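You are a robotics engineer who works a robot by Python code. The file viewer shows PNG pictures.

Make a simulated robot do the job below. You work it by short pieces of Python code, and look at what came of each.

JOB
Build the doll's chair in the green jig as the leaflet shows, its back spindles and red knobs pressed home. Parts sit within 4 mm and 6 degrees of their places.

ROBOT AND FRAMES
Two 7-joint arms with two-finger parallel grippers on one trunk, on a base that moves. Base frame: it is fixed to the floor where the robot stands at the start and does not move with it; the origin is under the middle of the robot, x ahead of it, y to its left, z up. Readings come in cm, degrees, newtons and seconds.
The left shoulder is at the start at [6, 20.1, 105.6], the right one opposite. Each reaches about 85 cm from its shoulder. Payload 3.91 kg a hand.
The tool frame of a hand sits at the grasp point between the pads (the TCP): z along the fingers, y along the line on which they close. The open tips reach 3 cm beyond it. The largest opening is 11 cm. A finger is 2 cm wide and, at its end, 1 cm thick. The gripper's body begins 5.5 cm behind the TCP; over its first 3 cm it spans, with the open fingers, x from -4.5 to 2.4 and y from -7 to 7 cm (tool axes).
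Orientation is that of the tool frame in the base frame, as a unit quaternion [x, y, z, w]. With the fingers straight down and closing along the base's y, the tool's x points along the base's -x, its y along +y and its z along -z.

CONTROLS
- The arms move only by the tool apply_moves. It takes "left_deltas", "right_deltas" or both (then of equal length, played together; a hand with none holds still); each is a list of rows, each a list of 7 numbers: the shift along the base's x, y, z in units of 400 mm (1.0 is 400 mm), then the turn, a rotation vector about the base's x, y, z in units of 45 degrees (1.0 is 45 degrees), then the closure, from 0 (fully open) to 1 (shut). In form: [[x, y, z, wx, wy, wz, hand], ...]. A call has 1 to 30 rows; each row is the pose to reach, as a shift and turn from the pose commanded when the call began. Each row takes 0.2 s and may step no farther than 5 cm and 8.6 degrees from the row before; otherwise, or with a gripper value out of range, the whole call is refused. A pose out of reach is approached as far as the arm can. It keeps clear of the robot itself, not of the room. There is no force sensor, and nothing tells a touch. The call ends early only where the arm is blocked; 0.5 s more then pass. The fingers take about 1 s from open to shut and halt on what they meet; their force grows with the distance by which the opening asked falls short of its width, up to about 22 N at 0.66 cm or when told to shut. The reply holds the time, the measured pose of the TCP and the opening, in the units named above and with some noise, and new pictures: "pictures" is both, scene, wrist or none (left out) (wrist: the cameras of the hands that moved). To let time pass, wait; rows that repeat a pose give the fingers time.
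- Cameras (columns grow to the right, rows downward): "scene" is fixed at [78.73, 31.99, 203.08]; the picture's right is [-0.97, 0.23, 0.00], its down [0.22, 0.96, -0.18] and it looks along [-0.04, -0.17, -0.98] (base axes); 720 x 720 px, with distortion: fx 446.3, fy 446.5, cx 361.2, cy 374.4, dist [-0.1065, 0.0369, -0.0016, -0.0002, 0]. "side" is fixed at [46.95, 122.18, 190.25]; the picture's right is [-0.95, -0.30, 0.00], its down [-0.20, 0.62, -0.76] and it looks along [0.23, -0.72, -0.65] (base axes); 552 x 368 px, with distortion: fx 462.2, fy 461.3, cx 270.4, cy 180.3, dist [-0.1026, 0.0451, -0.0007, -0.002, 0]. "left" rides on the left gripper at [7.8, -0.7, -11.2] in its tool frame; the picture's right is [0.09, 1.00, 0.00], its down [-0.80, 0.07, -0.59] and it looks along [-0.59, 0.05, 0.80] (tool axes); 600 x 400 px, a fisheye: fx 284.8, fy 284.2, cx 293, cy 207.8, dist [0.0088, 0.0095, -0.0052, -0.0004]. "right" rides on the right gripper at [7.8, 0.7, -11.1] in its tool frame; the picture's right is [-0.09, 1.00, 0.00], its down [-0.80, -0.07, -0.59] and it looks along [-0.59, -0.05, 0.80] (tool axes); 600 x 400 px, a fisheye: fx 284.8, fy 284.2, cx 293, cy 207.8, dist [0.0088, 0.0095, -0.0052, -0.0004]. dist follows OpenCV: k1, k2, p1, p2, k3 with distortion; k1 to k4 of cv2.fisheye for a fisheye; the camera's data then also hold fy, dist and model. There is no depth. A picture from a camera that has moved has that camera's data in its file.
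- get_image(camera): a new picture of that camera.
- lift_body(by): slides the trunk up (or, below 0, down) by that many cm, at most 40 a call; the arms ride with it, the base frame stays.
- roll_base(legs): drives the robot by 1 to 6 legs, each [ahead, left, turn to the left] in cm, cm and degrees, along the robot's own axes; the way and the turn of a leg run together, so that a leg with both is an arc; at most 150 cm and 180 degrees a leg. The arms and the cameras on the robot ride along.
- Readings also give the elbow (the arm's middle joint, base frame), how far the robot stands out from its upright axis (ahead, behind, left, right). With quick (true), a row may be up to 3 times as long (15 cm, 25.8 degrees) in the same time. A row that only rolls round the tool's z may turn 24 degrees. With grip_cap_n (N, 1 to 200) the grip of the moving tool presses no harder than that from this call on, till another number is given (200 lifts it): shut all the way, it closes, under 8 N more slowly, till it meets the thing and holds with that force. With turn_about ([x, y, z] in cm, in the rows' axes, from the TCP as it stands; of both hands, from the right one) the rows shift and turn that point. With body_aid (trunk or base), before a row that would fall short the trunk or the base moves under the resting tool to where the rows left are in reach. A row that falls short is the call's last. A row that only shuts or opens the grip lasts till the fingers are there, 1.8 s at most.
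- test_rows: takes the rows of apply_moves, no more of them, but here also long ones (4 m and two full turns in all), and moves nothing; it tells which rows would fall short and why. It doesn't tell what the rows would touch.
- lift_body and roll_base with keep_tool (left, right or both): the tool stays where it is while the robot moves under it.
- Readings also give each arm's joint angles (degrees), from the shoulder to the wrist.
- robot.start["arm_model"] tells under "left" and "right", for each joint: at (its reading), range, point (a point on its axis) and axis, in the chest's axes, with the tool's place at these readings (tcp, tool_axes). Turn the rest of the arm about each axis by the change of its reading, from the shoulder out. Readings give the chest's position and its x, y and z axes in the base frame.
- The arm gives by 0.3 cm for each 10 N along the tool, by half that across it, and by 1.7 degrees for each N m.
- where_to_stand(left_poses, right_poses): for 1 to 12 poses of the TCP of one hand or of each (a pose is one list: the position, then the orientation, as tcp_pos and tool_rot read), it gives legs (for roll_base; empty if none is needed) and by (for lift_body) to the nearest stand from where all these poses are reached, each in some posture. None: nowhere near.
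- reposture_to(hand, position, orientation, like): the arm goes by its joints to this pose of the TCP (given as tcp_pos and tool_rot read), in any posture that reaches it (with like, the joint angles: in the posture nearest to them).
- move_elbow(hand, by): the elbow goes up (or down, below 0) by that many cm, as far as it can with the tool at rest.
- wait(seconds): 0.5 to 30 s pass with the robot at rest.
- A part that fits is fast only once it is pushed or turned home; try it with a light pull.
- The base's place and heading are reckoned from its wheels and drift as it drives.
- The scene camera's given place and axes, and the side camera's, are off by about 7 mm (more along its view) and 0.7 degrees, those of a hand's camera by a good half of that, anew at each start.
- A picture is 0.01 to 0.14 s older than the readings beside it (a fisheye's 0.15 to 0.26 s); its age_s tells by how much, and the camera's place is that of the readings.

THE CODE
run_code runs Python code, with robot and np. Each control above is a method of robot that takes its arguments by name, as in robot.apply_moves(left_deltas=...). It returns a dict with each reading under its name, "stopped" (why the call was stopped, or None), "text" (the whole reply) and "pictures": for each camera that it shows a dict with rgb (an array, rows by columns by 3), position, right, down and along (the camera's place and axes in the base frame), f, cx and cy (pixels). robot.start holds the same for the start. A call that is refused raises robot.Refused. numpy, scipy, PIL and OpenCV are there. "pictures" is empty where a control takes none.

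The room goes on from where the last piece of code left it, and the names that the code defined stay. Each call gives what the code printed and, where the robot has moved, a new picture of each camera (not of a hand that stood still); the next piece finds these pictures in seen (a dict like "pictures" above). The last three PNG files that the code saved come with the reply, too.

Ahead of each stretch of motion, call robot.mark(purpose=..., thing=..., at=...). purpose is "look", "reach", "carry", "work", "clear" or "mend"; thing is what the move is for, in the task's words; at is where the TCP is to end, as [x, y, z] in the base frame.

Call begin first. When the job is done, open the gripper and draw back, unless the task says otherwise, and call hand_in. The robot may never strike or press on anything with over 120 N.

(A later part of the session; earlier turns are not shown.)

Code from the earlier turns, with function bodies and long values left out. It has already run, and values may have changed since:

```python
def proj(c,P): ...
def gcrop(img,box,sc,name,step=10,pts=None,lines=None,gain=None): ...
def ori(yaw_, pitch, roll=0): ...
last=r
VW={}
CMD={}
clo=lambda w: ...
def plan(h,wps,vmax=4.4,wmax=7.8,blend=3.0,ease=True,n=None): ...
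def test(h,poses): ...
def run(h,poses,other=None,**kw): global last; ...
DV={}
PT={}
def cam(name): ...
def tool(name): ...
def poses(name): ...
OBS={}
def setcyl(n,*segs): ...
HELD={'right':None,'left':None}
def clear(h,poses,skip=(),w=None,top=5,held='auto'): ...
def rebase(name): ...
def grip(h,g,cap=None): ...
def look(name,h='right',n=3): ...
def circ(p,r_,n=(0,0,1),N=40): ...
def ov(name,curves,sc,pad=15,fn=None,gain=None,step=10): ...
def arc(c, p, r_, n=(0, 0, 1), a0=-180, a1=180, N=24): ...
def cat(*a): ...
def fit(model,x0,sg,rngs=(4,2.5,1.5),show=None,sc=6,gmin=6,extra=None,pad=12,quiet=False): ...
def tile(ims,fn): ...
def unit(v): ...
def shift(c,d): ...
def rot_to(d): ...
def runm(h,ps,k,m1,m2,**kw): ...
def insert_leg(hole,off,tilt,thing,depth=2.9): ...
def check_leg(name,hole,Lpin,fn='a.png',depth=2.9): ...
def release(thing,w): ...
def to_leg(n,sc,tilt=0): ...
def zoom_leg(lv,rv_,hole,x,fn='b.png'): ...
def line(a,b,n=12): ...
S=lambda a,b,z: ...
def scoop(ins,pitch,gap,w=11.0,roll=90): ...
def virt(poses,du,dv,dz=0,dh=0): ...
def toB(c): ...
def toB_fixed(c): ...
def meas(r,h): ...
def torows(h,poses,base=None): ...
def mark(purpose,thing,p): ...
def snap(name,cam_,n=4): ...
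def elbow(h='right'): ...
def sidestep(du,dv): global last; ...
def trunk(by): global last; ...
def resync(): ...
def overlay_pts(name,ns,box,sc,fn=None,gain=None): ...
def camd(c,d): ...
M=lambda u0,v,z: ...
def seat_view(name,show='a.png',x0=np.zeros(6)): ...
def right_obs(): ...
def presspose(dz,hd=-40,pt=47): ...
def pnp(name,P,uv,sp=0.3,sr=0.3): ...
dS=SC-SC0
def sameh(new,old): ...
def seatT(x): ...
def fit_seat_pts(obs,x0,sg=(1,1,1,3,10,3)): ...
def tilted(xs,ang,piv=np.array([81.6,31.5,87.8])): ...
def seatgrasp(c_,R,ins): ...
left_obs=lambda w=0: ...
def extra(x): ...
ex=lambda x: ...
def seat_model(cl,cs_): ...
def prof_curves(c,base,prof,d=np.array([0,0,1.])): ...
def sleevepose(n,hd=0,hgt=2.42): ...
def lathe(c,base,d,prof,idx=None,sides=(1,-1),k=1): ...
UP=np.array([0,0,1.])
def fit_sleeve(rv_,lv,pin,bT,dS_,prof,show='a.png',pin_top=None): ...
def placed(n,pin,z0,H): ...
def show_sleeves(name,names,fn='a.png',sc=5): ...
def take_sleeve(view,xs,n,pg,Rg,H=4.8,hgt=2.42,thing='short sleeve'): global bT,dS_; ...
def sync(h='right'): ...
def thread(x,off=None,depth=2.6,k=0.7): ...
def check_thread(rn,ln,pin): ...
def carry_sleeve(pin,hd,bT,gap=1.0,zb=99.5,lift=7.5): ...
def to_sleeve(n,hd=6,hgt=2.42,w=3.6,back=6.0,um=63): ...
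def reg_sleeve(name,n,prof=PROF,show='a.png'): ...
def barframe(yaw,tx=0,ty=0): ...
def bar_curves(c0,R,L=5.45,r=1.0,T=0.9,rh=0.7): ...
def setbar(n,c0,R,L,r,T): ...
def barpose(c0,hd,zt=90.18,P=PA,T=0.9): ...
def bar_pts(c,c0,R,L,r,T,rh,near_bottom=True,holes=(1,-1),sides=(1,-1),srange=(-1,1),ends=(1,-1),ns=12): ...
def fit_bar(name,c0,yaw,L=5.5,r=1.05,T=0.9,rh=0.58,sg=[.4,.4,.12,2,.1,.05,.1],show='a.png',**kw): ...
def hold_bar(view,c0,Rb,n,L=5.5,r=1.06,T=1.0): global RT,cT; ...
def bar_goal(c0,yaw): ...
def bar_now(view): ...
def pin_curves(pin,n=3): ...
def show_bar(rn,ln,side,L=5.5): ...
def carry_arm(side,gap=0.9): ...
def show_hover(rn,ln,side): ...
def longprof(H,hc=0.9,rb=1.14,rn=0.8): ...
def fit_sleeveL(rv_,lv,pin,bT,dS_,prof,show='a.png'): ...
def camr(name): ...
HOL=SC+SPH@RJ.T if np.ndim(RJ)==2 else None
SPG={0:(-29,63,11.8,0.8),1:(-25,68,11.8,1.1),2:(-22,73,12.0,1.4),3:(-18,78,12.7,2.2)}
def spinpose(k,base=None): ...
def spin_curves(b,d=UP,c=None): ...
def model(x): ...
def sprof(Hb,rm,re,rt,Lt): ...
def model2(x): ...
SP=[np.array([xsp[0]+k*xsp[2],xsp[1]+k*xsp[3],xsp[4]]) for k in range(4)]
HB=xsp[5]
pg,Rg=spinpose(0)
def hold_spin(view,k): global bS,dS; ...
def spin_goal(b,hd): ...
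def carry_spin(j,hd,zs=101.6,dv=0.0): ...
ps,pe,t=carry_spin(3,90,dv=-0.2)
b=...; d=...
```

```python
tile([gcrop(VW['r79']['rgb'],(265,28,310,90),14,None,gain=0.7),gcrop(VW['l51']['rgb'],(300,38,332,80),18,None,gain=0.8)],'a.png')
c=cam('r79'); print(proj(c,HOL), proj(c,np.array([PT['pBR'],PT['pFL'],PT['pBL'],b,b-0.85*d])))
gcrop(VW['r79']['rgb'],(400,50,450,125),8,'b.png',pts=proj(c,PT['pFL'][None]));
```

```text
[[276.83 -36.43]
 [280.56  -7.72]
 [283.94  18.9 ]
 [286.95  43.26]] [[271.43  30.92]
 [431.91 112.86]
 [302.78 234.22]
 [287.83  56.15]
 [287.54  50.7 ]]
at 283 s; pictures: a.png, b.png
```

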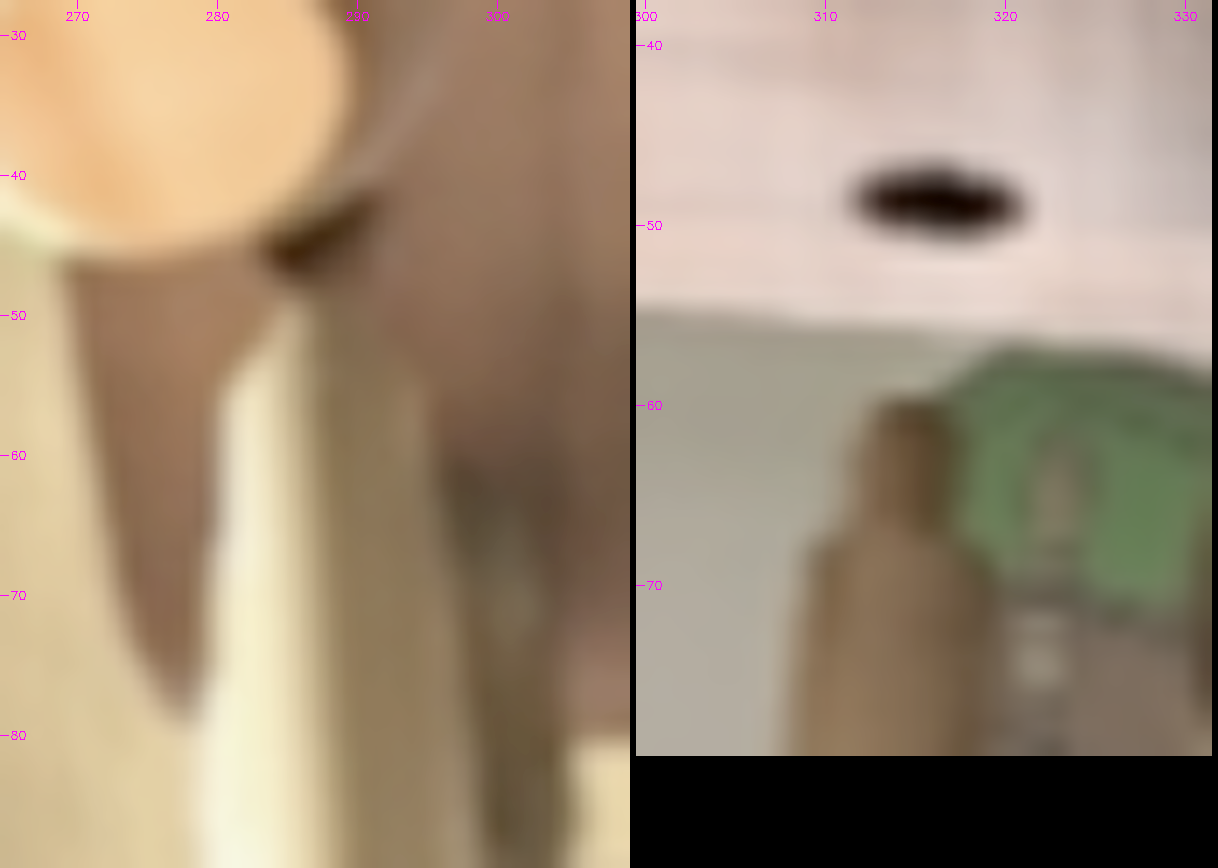

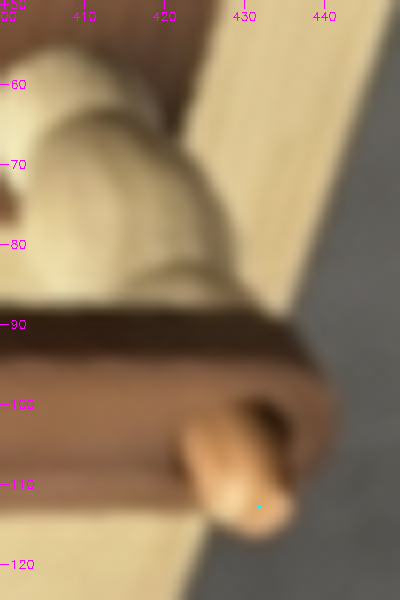

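```python
rebase('r79'); p,R,_=CMD['right']; d_=np.array([0.0,0.07,0]); pin0=p+d_
run('right',[(p+d_+[0,0,-dz],R,1.0) for dz in(0.5,1.0,1.4,1.8,2.1)]); look('r80'); snap('l52','left',6)
def show_sp(rn,ln,j,ref='l51'):
    u=proj(cam('l50'),HOL[j][None])[0]
    tile([gcrop(VW[rn]['rgb'],(265,28,320,245),4,None,gain=0.7),gcrop(VW[ln]['rgb'],(u[0]-18,u[1]-14,u[0]+18,u[1]+30),14,None,gain=0.8),gcrop(VW[ln]['rgb'],(u[0]-45,u[1]-15,u[0]+35,u[1]+180),4,None,gain=0.8)],'a.png')
show_sp('r80','l52',3)
```

```text
right t 284.6 tcp [ 77.92  67.31 113.13] err [ 0.08 -0.02  0.06] [-0.15  0.01 -0.02] open 0.84 q [-10.0, 43.1, 0.1, 57.3, -0.3, 64.4, -46.9] stopped None
r80 read-cmd [ 0.09 -0.05  0.07] [ 0.01  0.03 -0.01] cam-cmd [-0.12  0.16  0.01] [ 0.17 -0.01  0.03]
at 285 s; pictures: scene, right, side, a.png
```

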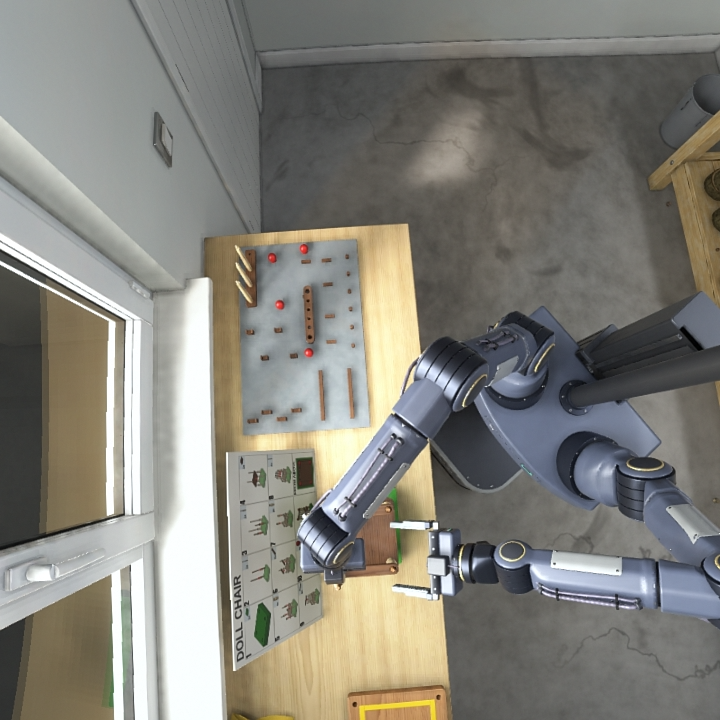

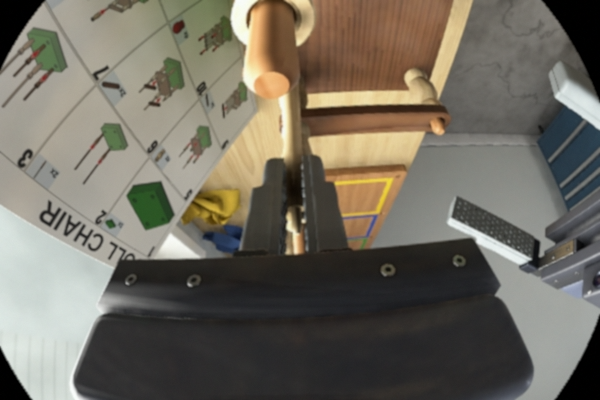

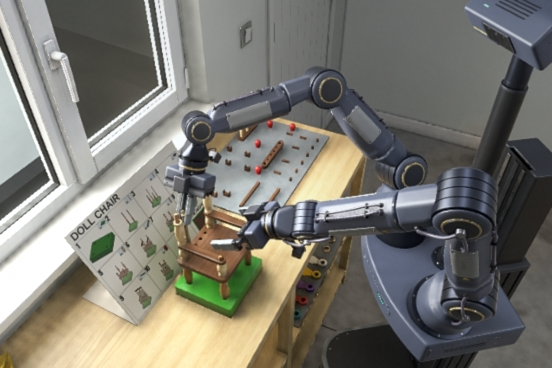

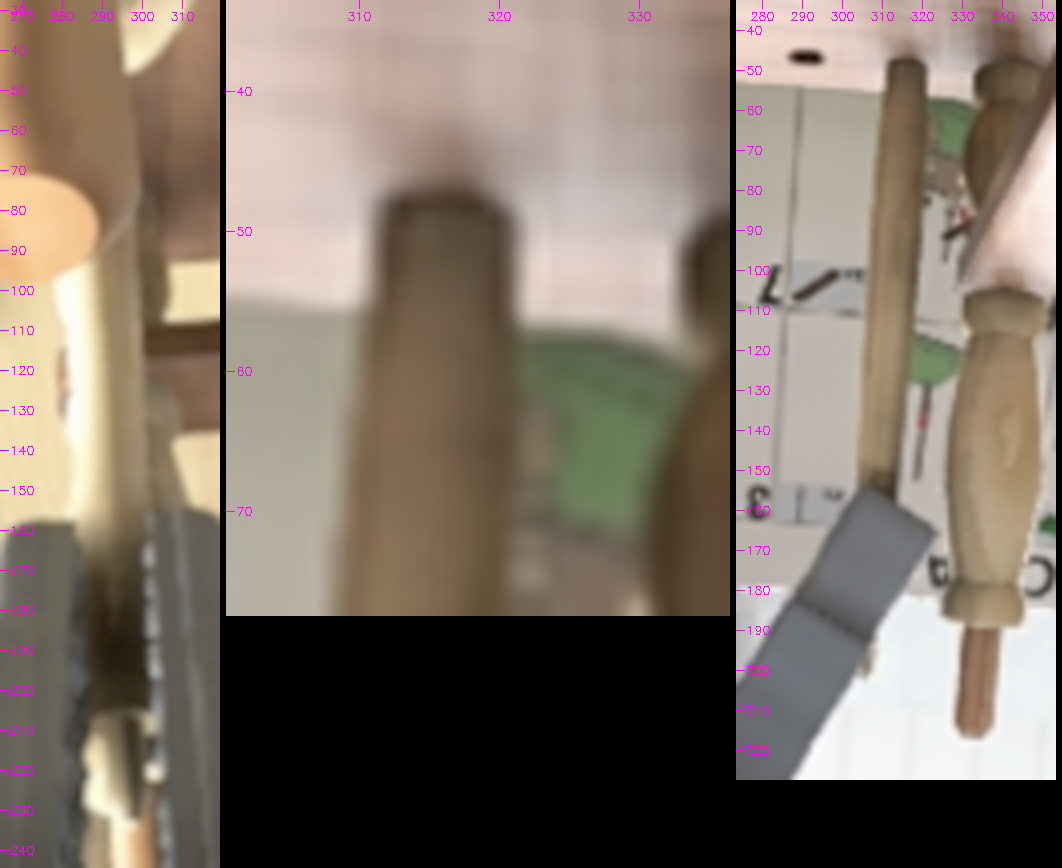

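```python
p,R,_=CMD['right']; ptouch=p.copy()
mark('work','back spindle',p-[0,0,0.2])
run('right',[(p+[0,0,-dz],R,1.0) for dz in(0.3,0.6,0.9,0.9)]); look('r81'); snap('l53','left',6); show_sp('r81','l53',3); print(tool('r81')[0]-tool('r80')[0])
```

```text
right t 286.0 tcp [ 78.02  67.35 112.89] err [0.19 0.03 0.72] [ 0.47 -0.33 -0.12] open 0.84 q [-9.8, 43.0, 0.2, 58.0, -0.2, 63.4, -47.2] stopped None
r81 read-cmd [0.18 0.04 0.72] [ 0.37 -0.28 -0.01] cam-cmd [-0.04  0.07  0.79] [ 0.45 -0.29 -0.01]
[ 0.08  0.   -0.18]
at 287 s; pictures: scene, side, a.png
```

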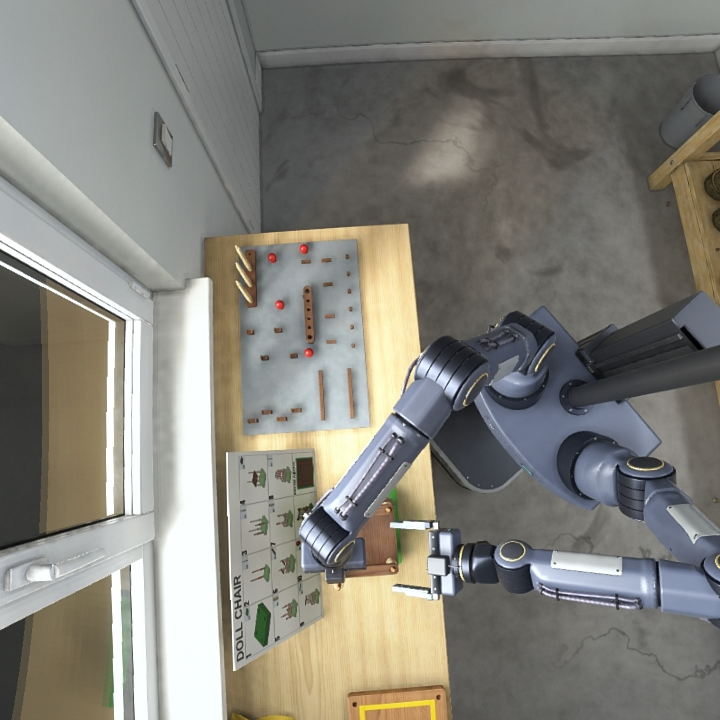

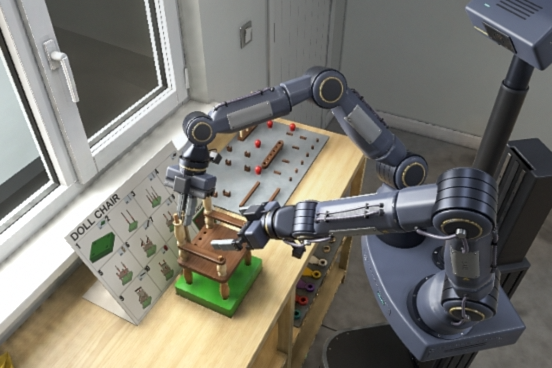

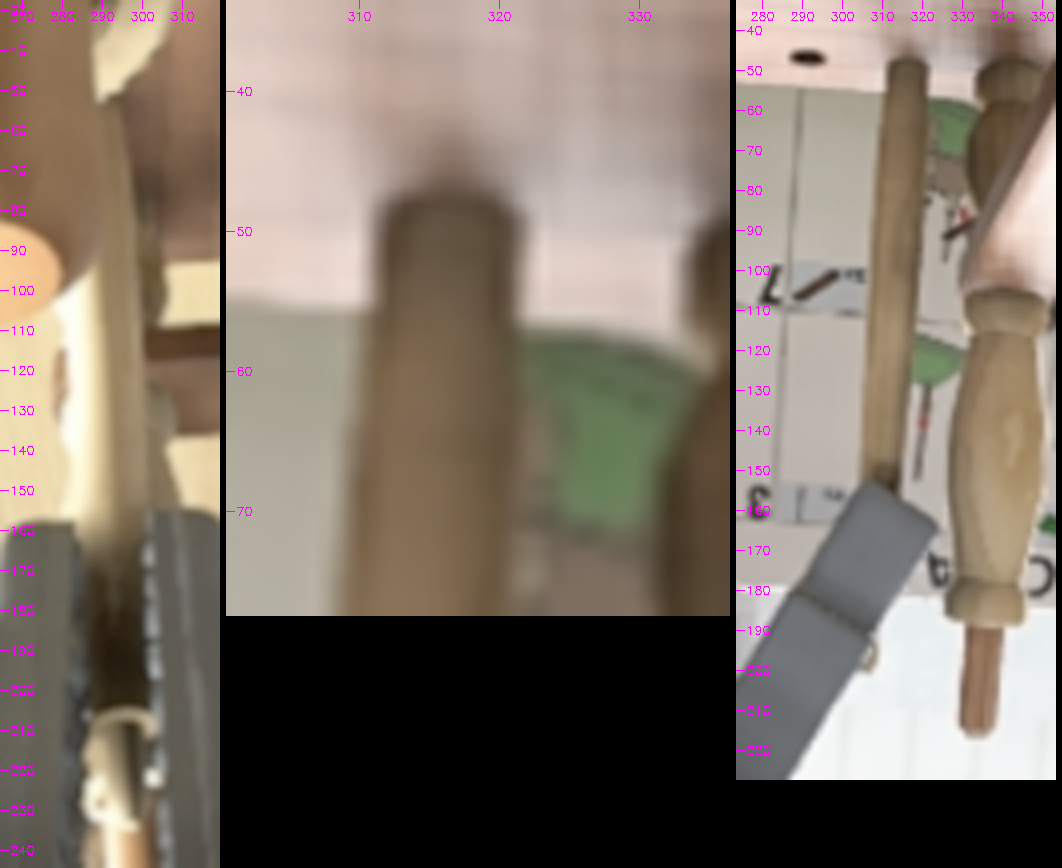

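```python
run('right',[(ptouch+[0,0,dz],R,1.0) for dz in(-0.3,0.1,0.35)]); look('r82'); snap('l54','left',6); print(tool('r82')[0]-tool('r80')[0])
def cmp_left(a,b,box,sc=8,fn='a.png'): tile([gcrop(VW[n]['rgb'],box,sc,None,gain=0.8) for n in(a,b)],fn)
cmp_left('l53','l54',(280,30,360,125))
```

```text
right t 287.4 tcp [ 77.84  67.18 113.28] err [ 0.   -0.14 -0.14] [-0.2  -0.23 -0.07] open 0.84 q [-10.3, 42.6, 0.0, 57.7, -0.6, 64.3, -46.7] stopped None
r82 read-cmd [ 0.   -0.12 -0.14] [-0.2  -0.27  0.08] cam-cmd [-0.11  0.08 -0.08] [ 0.03 -0.42  0.  ]
[-0.04 -0.07  0.2 ]
at 288 s; pictures: scene, right, side, a.png
```

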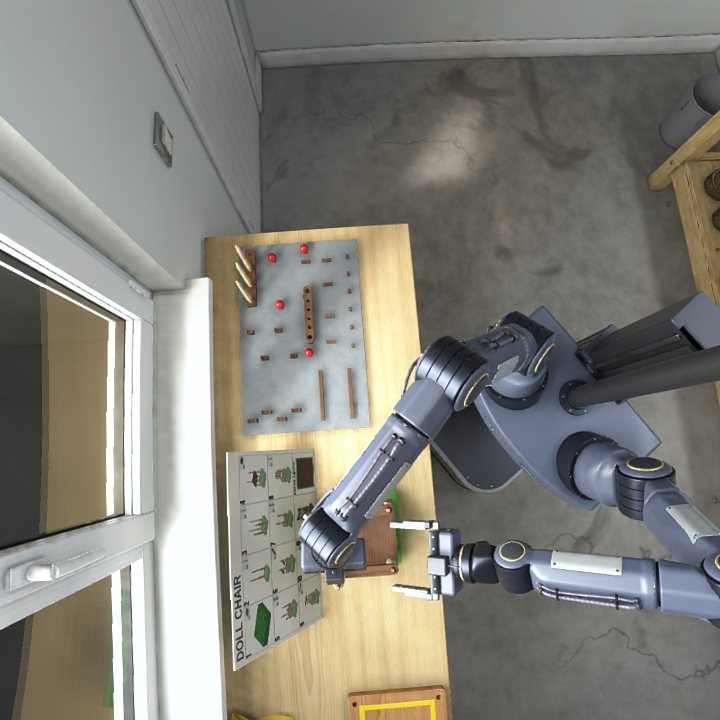

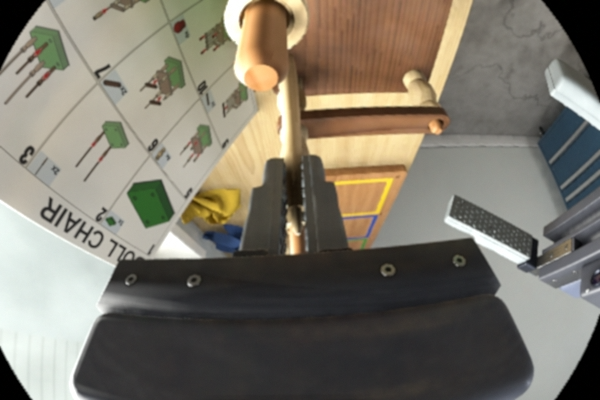

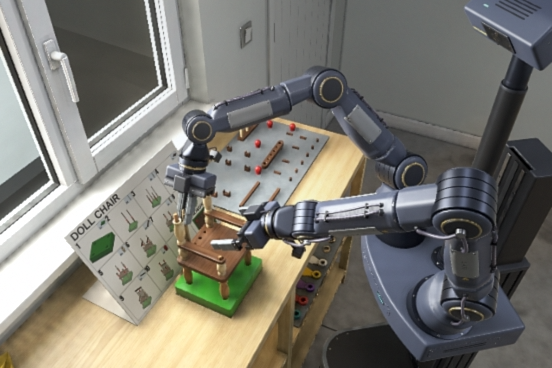

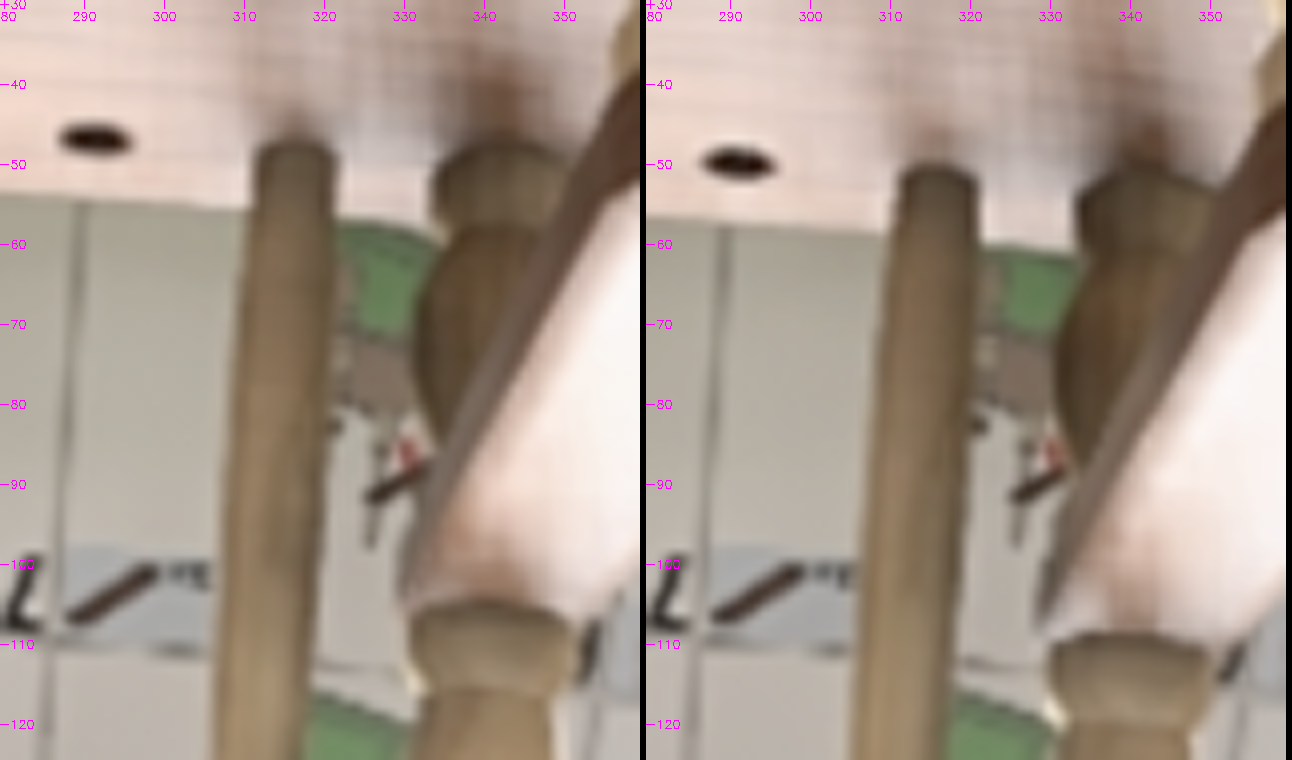

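```python
def set_back(thing,ptouch,w=2.6,dz=-0.18):
    p,R,_=CMD['right']; run('right',[(ptouch+[0,0,dz],R,1.0)]); release(thing,w)
def placed_spin(j): b=np.r_[HOL[j][:2],99.45]; setcyl('ps%d'%j,(b,b+[0,0,HB],0.5),(b+[0,0,1.5],b+[0,0,9],0.62),(b,b+[0,0,HB+1.45],0.3))
def to_spin(k):
    p0,R0_,g=CMD['right']; pg,Rg=spinpose(k); ph=pg-1.6*Rg[:,2]+[0,0,3.0]; h0=np.degrees(np.arctan2(R0_[1,2],R0_[0,2])); P0=np.degrees(np.arcsin(-R0_[2,2])); h1,P1=SPG[k][:2]
    o=lambda f:ori(h0+f*(h1-h0),P0+f*(P1-P0),180)
    p1=p0-1.5*R0_[:,2]+[0,0,4.5]
    wps=[(p1,R0_),(p1+[3,-4,1.5],o(0.06)),((87,30,116),o(0.5)),(ph+[-3,4,2.5],o(0.95)),(ph,Rg,clo(2.6))]
    ps=plan('right',wps,blend=2.0); clear('right',ps,w=2.6,top=7,held=None); t=test('right',ps+[(pg,Rg,clo(2.6)),(pg+[0,0,4],Rg,1)]); print(t); return ps,pg,t
set_back('back spindle',ptouch); placed_spin(3); sync()
ps,pg,t=to_spin(1); snap('l55','left',6); cmp_left('l53','l55',(270,30,360,215),5)
```

```text
right t 289.1 tcp [ 77.95  67.24 112.96] err [ 0.12 -0.08  0.07] [-0.23 -0.09  0.05] open 0.84 q [-10.0, 43.1, 0.1, 57.6, -0.5, 64.2, -46.9] stopped None
right t 290.6 tcp [ 77.82  67.22 112.84] err [-0.01 -0.11 -0.05] [-0.23 -0.09  0.05] open 2.57 q [-10.0, 43.1, 0.1, 57.6, -0.5, 64.1, -46.9] stopped None
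sync [-0.    0.01 -0.02] [-0.18 -0.15  0.02]
clear: [(('finger', 'ps3'), np.float64(0.66), 1), (('finger', 'lBL'), np.float64(0.71), 0), (('finger', 'sp1'), np.float64(1.17), 19), (('finger', 'sp2'), np.float64(1.19), 19), (('finger', 'legjBL'), np.float64(1.26), 0), (('finger', 'legjBR'), np.float64(1.97), 3), (('finger', 'lBR'), np.float64(3.7), 4)] rows 20
every row is in reach
at 291 s; pictures: scene, right, side, a.png
```

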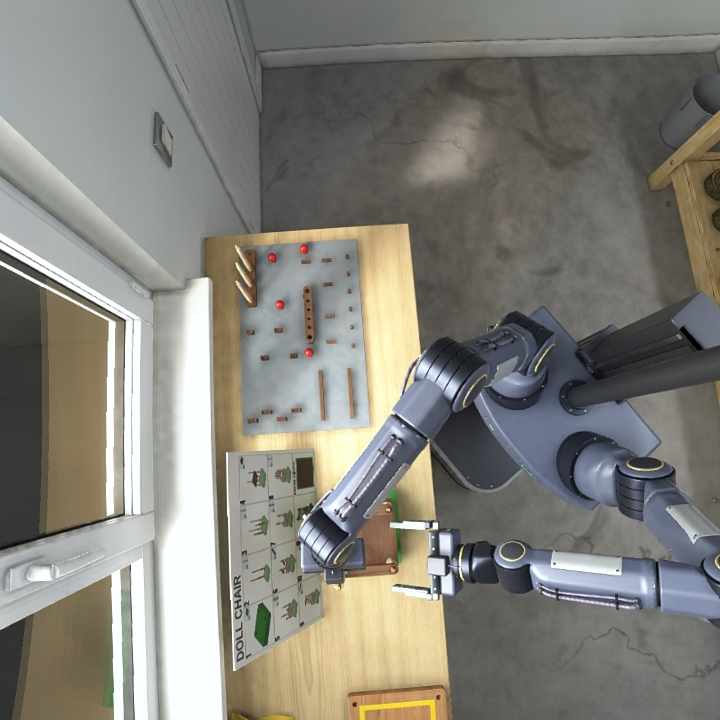

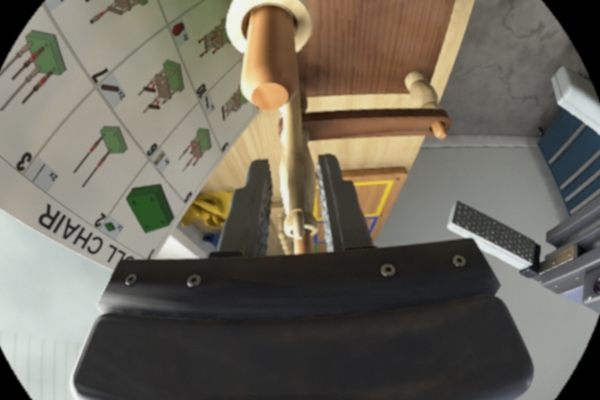

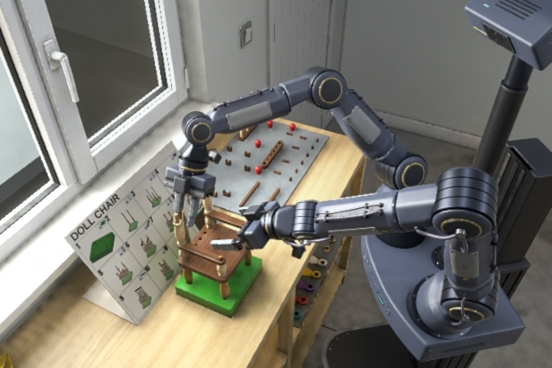

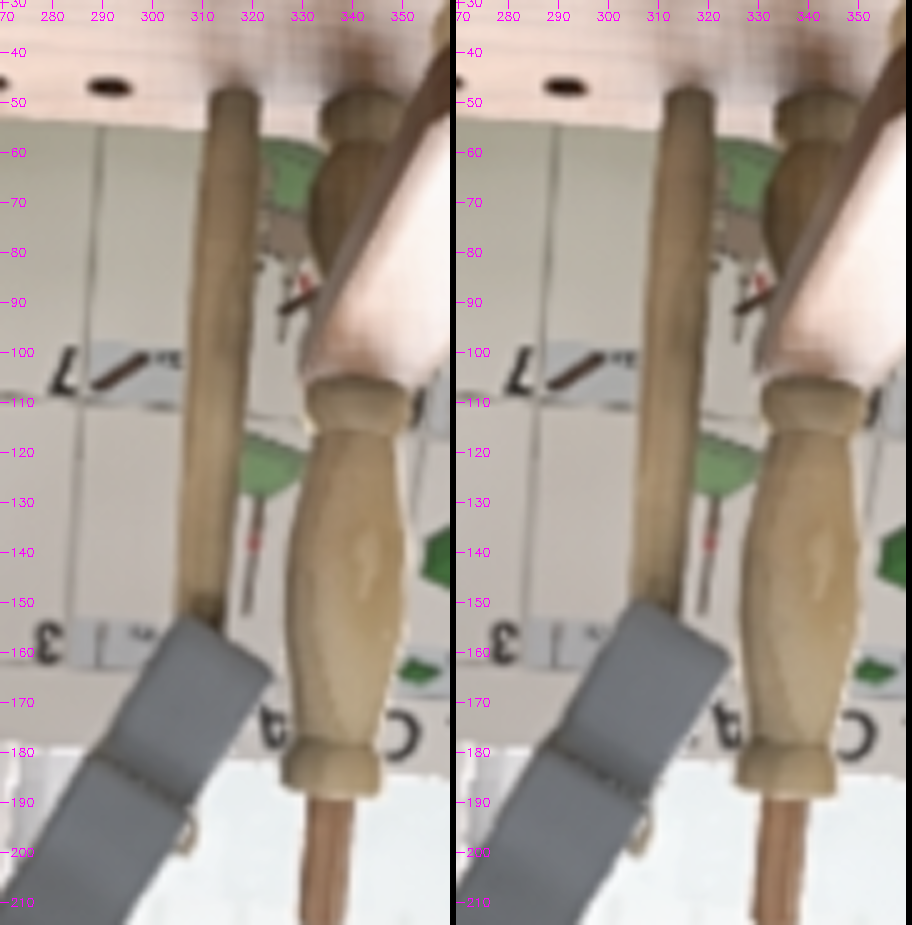

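```python
SPR=sprof(HB,0.62,0.45,0.29,1.4)
def reg_spin(name,ks):
    c=cam(name)
    def model(x):
        c2=shift(c,x[:3]); L=[]
        for k in ks:
            b=SP[k]; L+=[lathe(c2,b,UP,SPR,[0,1,2,3,5],k=3 if k==ks[0] else 1),arc(c2,b+[0,0,HB+1.35],0.16,UP,140,220,3),arc(c2,b,0.45,UP,-40,40,3)]
        return [(c2,cat(*L))]
    return fit(model,[0,0,0],[.25,.25,.15],show='a.png',sc=4,rngs=(3.5,2,1.5))
mark('reach','back spindle',pg); run('right',ps); look('r83'); xs=reg_spin('r83',[1,2,3])
```

```text
right t 295.7 tcp [ 97.41  -4.03 106.04] err [-0.16 -0.08  0.13] [ 0.11 -0.2   0.16] open 2.57 q [46.2, 43.8, -32.9, 36.1, 17.2, 63.6, -6.5] stopped None
r83 read-cmd [-0.17 -0.1   0.12] [-0.01 -0.19  0.14] cam-cmd [-0.25  0.13  0.15] [ 0.03 -0.2   0.28]
fit [ 0.06 -0.13 -0.02] sd [0.02 0.01 0.02] [(66, 0.29)]
at 296 s; pictures: scene, right, side, a.png
```

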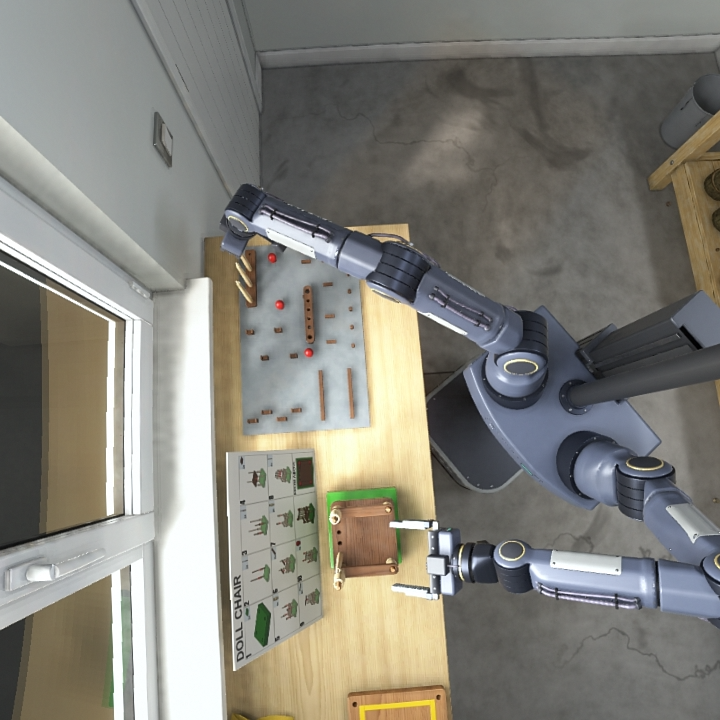

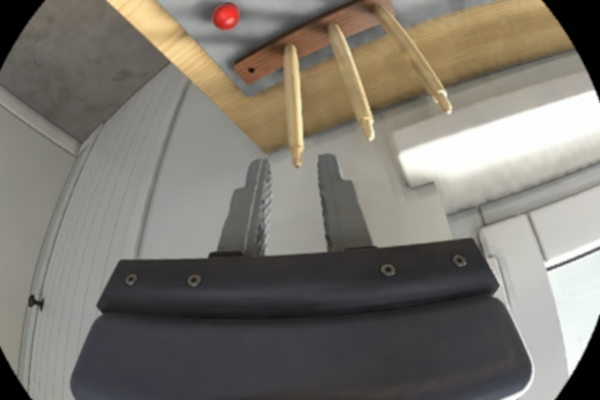

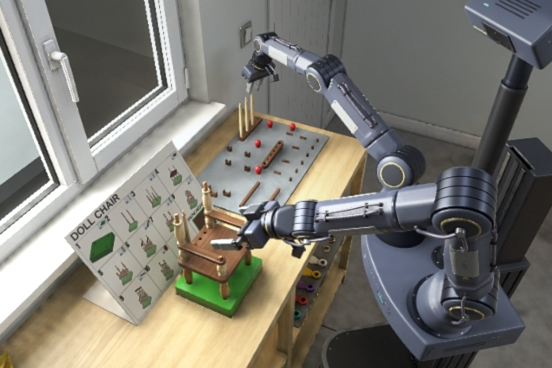

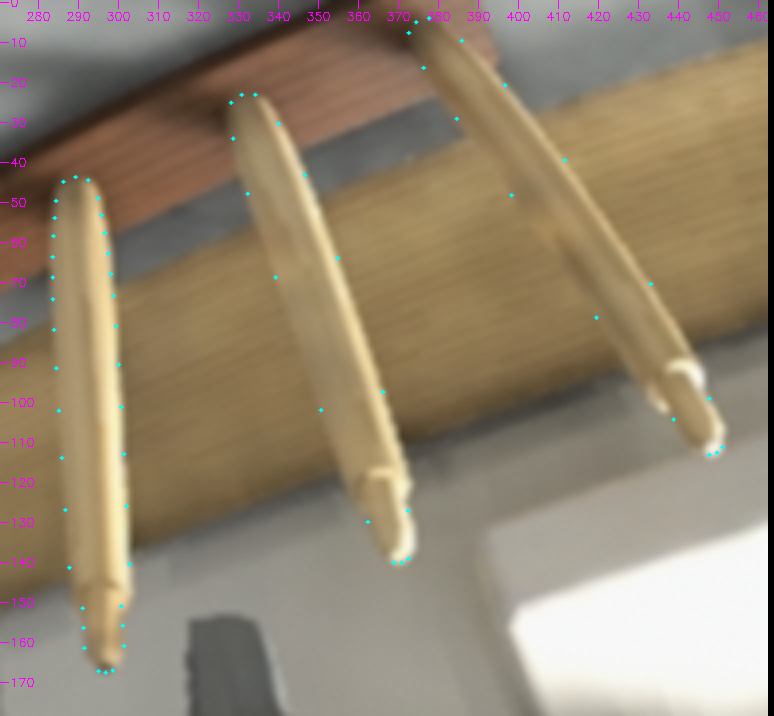

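```python
def take_spin(view,xs,k,nm):
    DV[view]=np.r_[xs,0,0,0]; rebase(view); pg,Rg=spinpose(k)
    ps=plan('right',[(pg+[0,0,2.0]-0.4*Rg[:,2],Rg),(pg,Rg)],vmax=2.2,blend=1); clear('right',ps,w=2.6,top=3,held=None)
    mark('reach','back spindle',pg); run('right',ps); grip('right',1.0); snap(nm,'right'); poses(nm); DV[nm]=DV[view].copy(); hold_spin(nm,k); DV.pop(nm); rebase(nm)
take_spin('r83',xs,1,'r84'); print(bS,dS)
ps,pe,t=carry_spin(2,73,zs=101.3,dv=-0.1)
```

```text
clear: [(('finger', 'sp1'), np.float64(0.76), 1), (('finger', 'sp2'), np.float64(0.84), 3), (('body', 'sp2'), np.float64(3.87), 3)] rows 4
right t 297.6 tcp [ 98.29  -4.21 101.36] err [ 0.17 -0.   -0.07] [ 0.05  0.6  -0.25] open 2.57 q [47.6, 48.4, -32.1, 35.3, 17.7, 60.3, -5.8] stopped None
right t 298.5 tcp [ 98.27  -4.26 101.36] err [ 0.15 -0.05 -0.07] [ 0.09  0.   -0.23] open 0.86 q [47.5, 48.0, -32.0, 36.3, 17.8, 59.3, -6.0] stopped None
r84 read-cmd [ 0.15 -0.05 -0.07] [ 0.09  0.   -0.23] cam-cmd [ 0.13  0.09 -0.02] [ 0.02 -0.11 -0.17]
[ 4.61  0.   12.69] [-0.38  0.   -0.93]
clear: [(('finger', 'ps3'), np.float64(0.16), 19), (('held', 'seatP'), np.float64(0.43), 19), (('held', 'ps3'), np.float64(1.31), 19), (('finger', 'lBL'), np.float64(2.17), 19), (('held', 'holder'), np.float64(2.21), 0), (('finger', 'sp2'), np.float64(2.39), 0), (('finger', 'legjBR'), np.float64(2.49), 16), (('finger', 'legjBL'), np.float64(2.75), 19)] rows 20
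clear: [(('finger', 'ps3'), np.float64(0.2), 1), (('finger', 'lBL'), np.float64(1.92), 1), (('body', 'legjBR'), np.float64(2.34), 1), (('finger', 'legjBL'), np.float64(2.66), 1), (('finger', 'legjBR'), np.float64(3.3), 1), (('finger', 'lBR'), np.float64(4.08), 1)] rows 2
every row is in reach
at 299 s; pictures: scene, right, side
```

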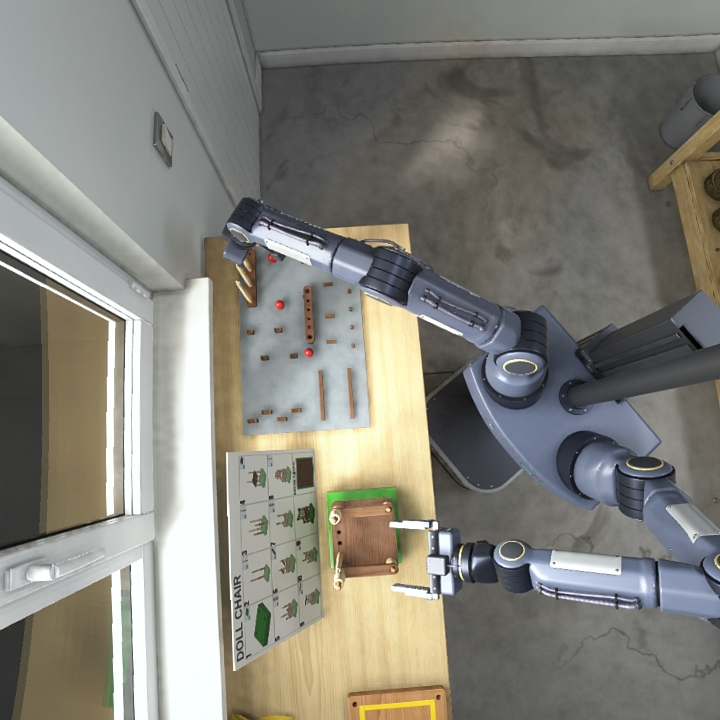

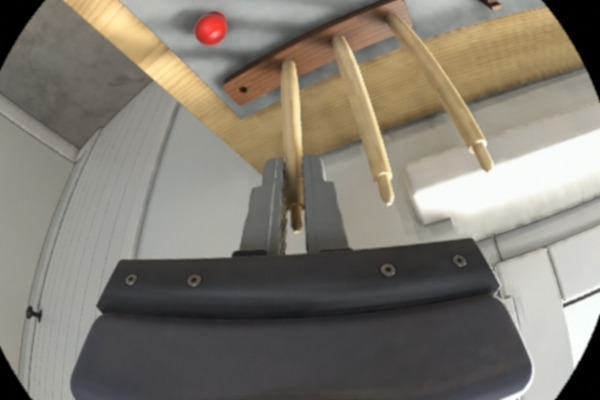

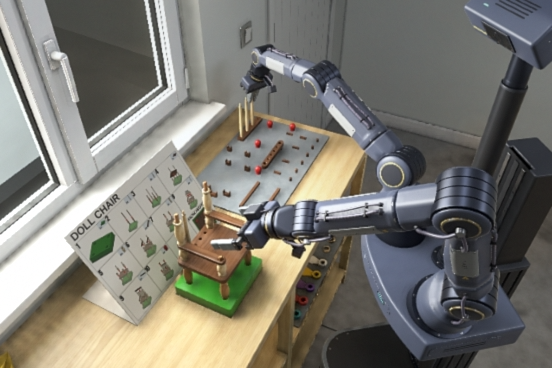

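```python
ps,pe,t=carry_spin(2,82,zs=101.4,dv=-0.25)
def hover_spin(rn,ln,j):
    look(rn); snap(ln,'left',6); p,R=tool(rn); b=p+R@bS; d=R@dS; print('shoulder',b,'- hole',b-HOL[j],d)
    cr=cam(rn); cl=cam('l50'); ur=proj(cr,np.array([HOL[j],b,b-0.85*d])); ul=proj(cl,HOL[j][None])[0]; print('right hole/shoulder/tip',ur.round(1).tolist())
    tile([gcrop(cr['rgb'],(ur[0,0]-18,ur[0,1]-14,ur[0,0]+18,ur[0,1]+40),14,None,gain=0.75),gcrop(VW[ln]['rgb'],(ul[0]-18,ul[1]-10,ul[0]+14,ul[1]+32),18,None,gain=0.8),gcrop(VW[ln]['rgb'],(ul[0]-45,ul[1]-15,ul[0]+40,ul[1]+180),4,None,gain=0.8)],'a.png')
if 'every row' in t:
    mark('carry','back spindle',pe); run('right',ps); hover_spin('r85','l56',2)
```

```text
clear: [(('held', 'seatP'), np.float64(0.53), 19), (('finger', 'ps3'), np.float64(0.54), 19), (('held', 'ps3'), np.float64(1.46), 19), (('held', 'holder'), np.float64(2.21), 0), (('finger', 'sp2'), np.float64(2.39), 0), (('finger', 'lBL'), np.float64(2.5), 19), (('finger', 'legjBR'), np.float64(2.67), 16), (('finger', 'lBR'), np.float64(2.74), 16)] rows 20
clear: [(('finger', 'ps3'), np.float64(0.29), 1), (('finger', 'lBL'), np.float64(2.1), 1), (('body', 'legjBR'), np.float64(2.53), 1), (('finger', 'legjBL'), np.float64(2.85), 1), (('finger', 'legjBR'), np.float64(3.52), 1), (('body', 'lBR'), np.float64(4.27), 1)] rows 2
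every row is in reach
right t 303.5 tcp [ 77.61  65.37 114.89] err [-0.1   0.25 -0.01] [-0.51 -0.21  0.1 ] open 0.86 q [-14.1, 40.5, -4.0, 57.9, -4.6, 67.8, -36.7] stopped None
r85 read-cmd [-0.13  0.19  0.02] [-0.51 -0.21  0.1 ] cam-cmd [-0.32  0.33  0.02] [-0.45 -0.31  0.14]
shoulder [ 77.61  65.75 101.42] - hole [-0.17 -0.1   1.92] [-0.    0.01  1.  ]
right hole/shoulder/tip [[286.6, 54.6], [288.6, 63.8], [288.4, 58.9]]
at 304 s; pictures: scene, right, side, a.png
```

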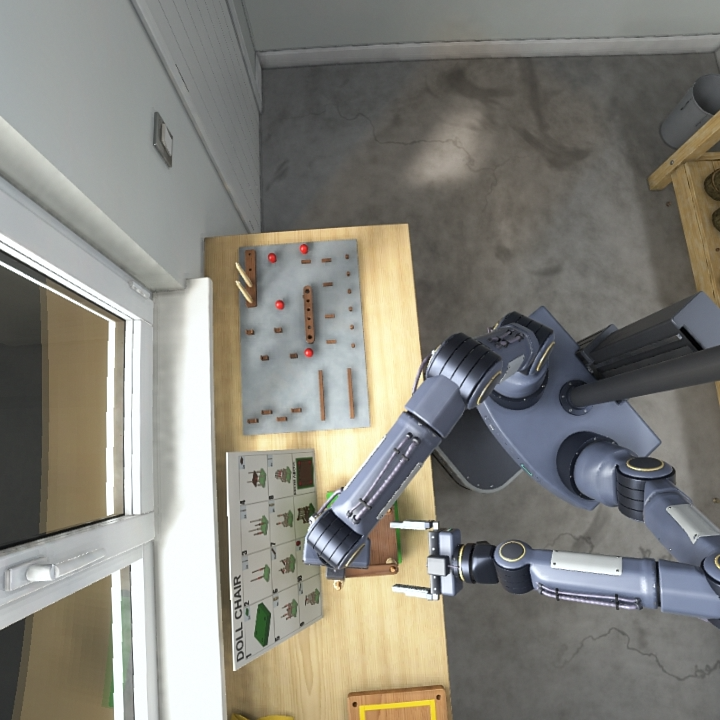

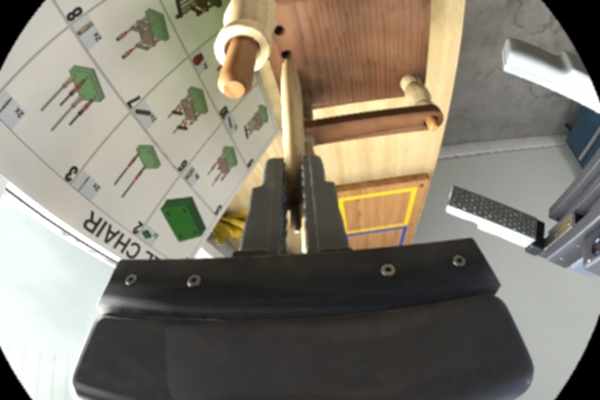

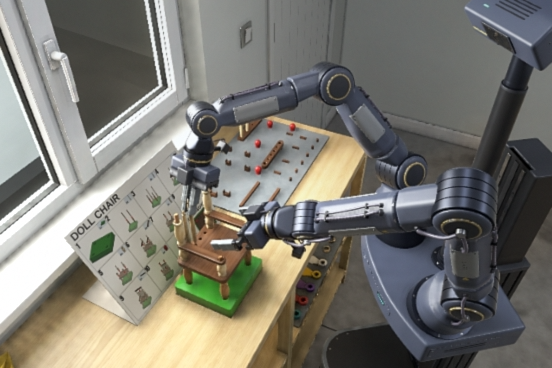

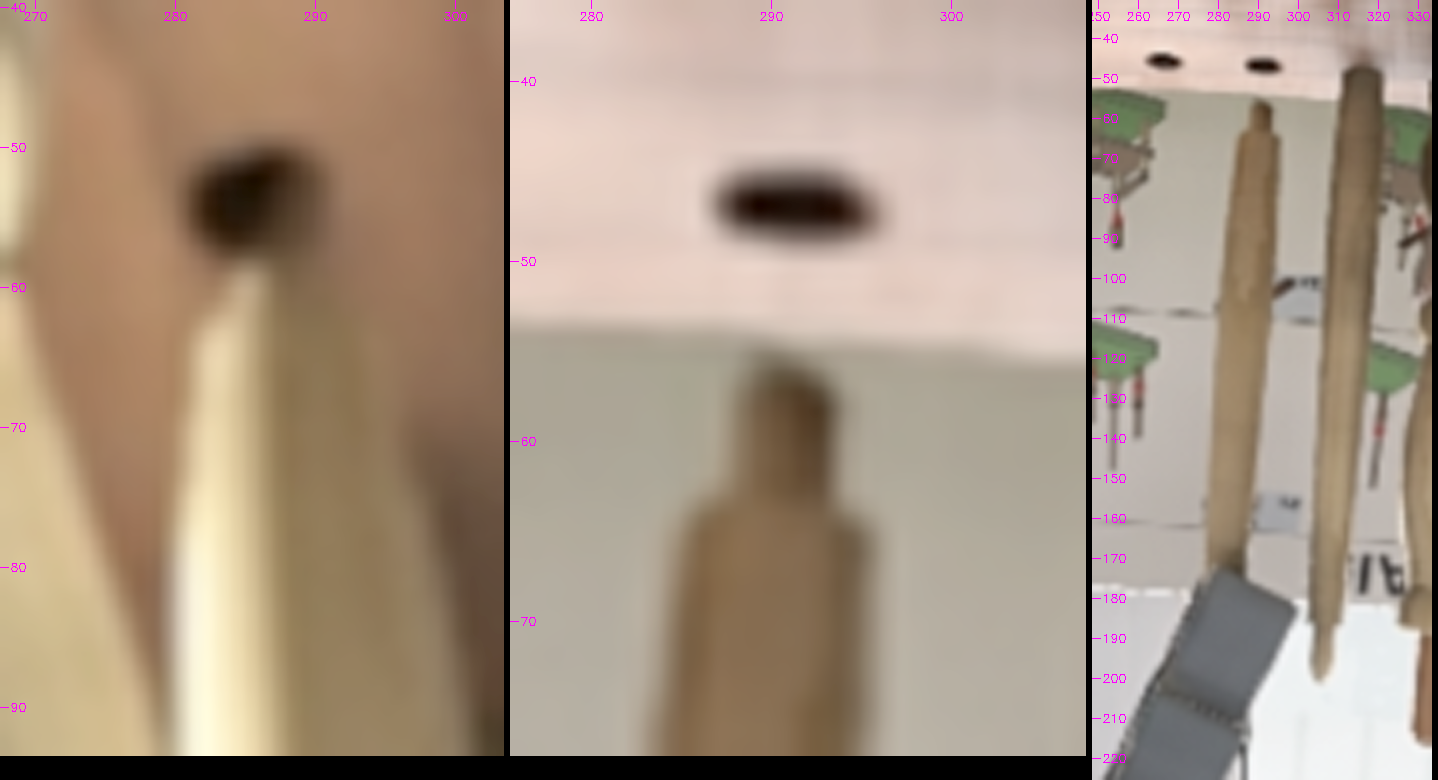

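```python
def fit_spindle_home(view,off,h,j,tag):
    global ptouch
    rebase(view); p,R,_=CMD['right']; d_=np.array([-off[0],-off[1],0]); z0=p[2]
    run('right',[(p+d_+[0,0,-dz],R,1.0) for dz in np.r_[0.35,np.linspace(0.35,h,5)[1:]]])
    e=meas(last,'right')[0]-CMD['right'][0]
    if e[2]>0.4: print('not in the hole?',e); look('r'+tag); snap('l'+tag+'a','left'); show_sp('r'+tag,'l'+tag+'a',j); return False
    ptouch=CMD['right'][0].copy(); mark('work','back spindle',ptouch-[0,0,0.2])
    run('right',[(ptouch+[0,0,-dz],R,1.0) for dz in(0.35,0.7,0.95,0.95)]); snap('l'+tag+'a','left',4)
    run('right',[(ptouch+[0,0,dz],R,1.0) for dz in(-0.3,0.1,0.35)]); look('r'+tag); snap('l'+tag+'b','left',6)
    cmp_left('l'+tag+'a','l'+tag+'b',(225,30,330,110),7); return True
fit_spindle_home('r85',(-0.13,0.02),1.9,2,'86')
```

```text
right t 306.0 tcp [ 77.92  65.24 113.02] err [ 0.3  -0.12  0.  ] [ 0.23  0.15 -0.09] open 0.86 q [-13.0, 40.9, -3.9, 60.3, -4.4, 64.9, -37.5] stopped None
right t 307.0 tcp [ 77.82  65.28 112.74] err [ 0.21 -0.08  0.67] [ 0.96 -0.09 -0.04] open 0.85 q [-12.7, 40.7, -3.6, 61.3, -4.1, 63.5, -37.8] stopped None
right t 308.0 tcp [ 77.78  65.22 113.2 ] err [ 0.17 -0.14 -0.17] [ 0.23 -0.01 -0.12] open 0.86 q [-13.1, 40.5, -3.8, 60.7, -4.6, 64.7, -37.4] stopped None
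r86 read-cmd [ 0.19 -0.15 -0.14] [ 0.15 -0.12  0.02] cam-cmd [ 0.15 -0.05 -0.15] [ 0.37 -0.15  0.02]
at 309 s; pictures: scene, right, side, a.png
```

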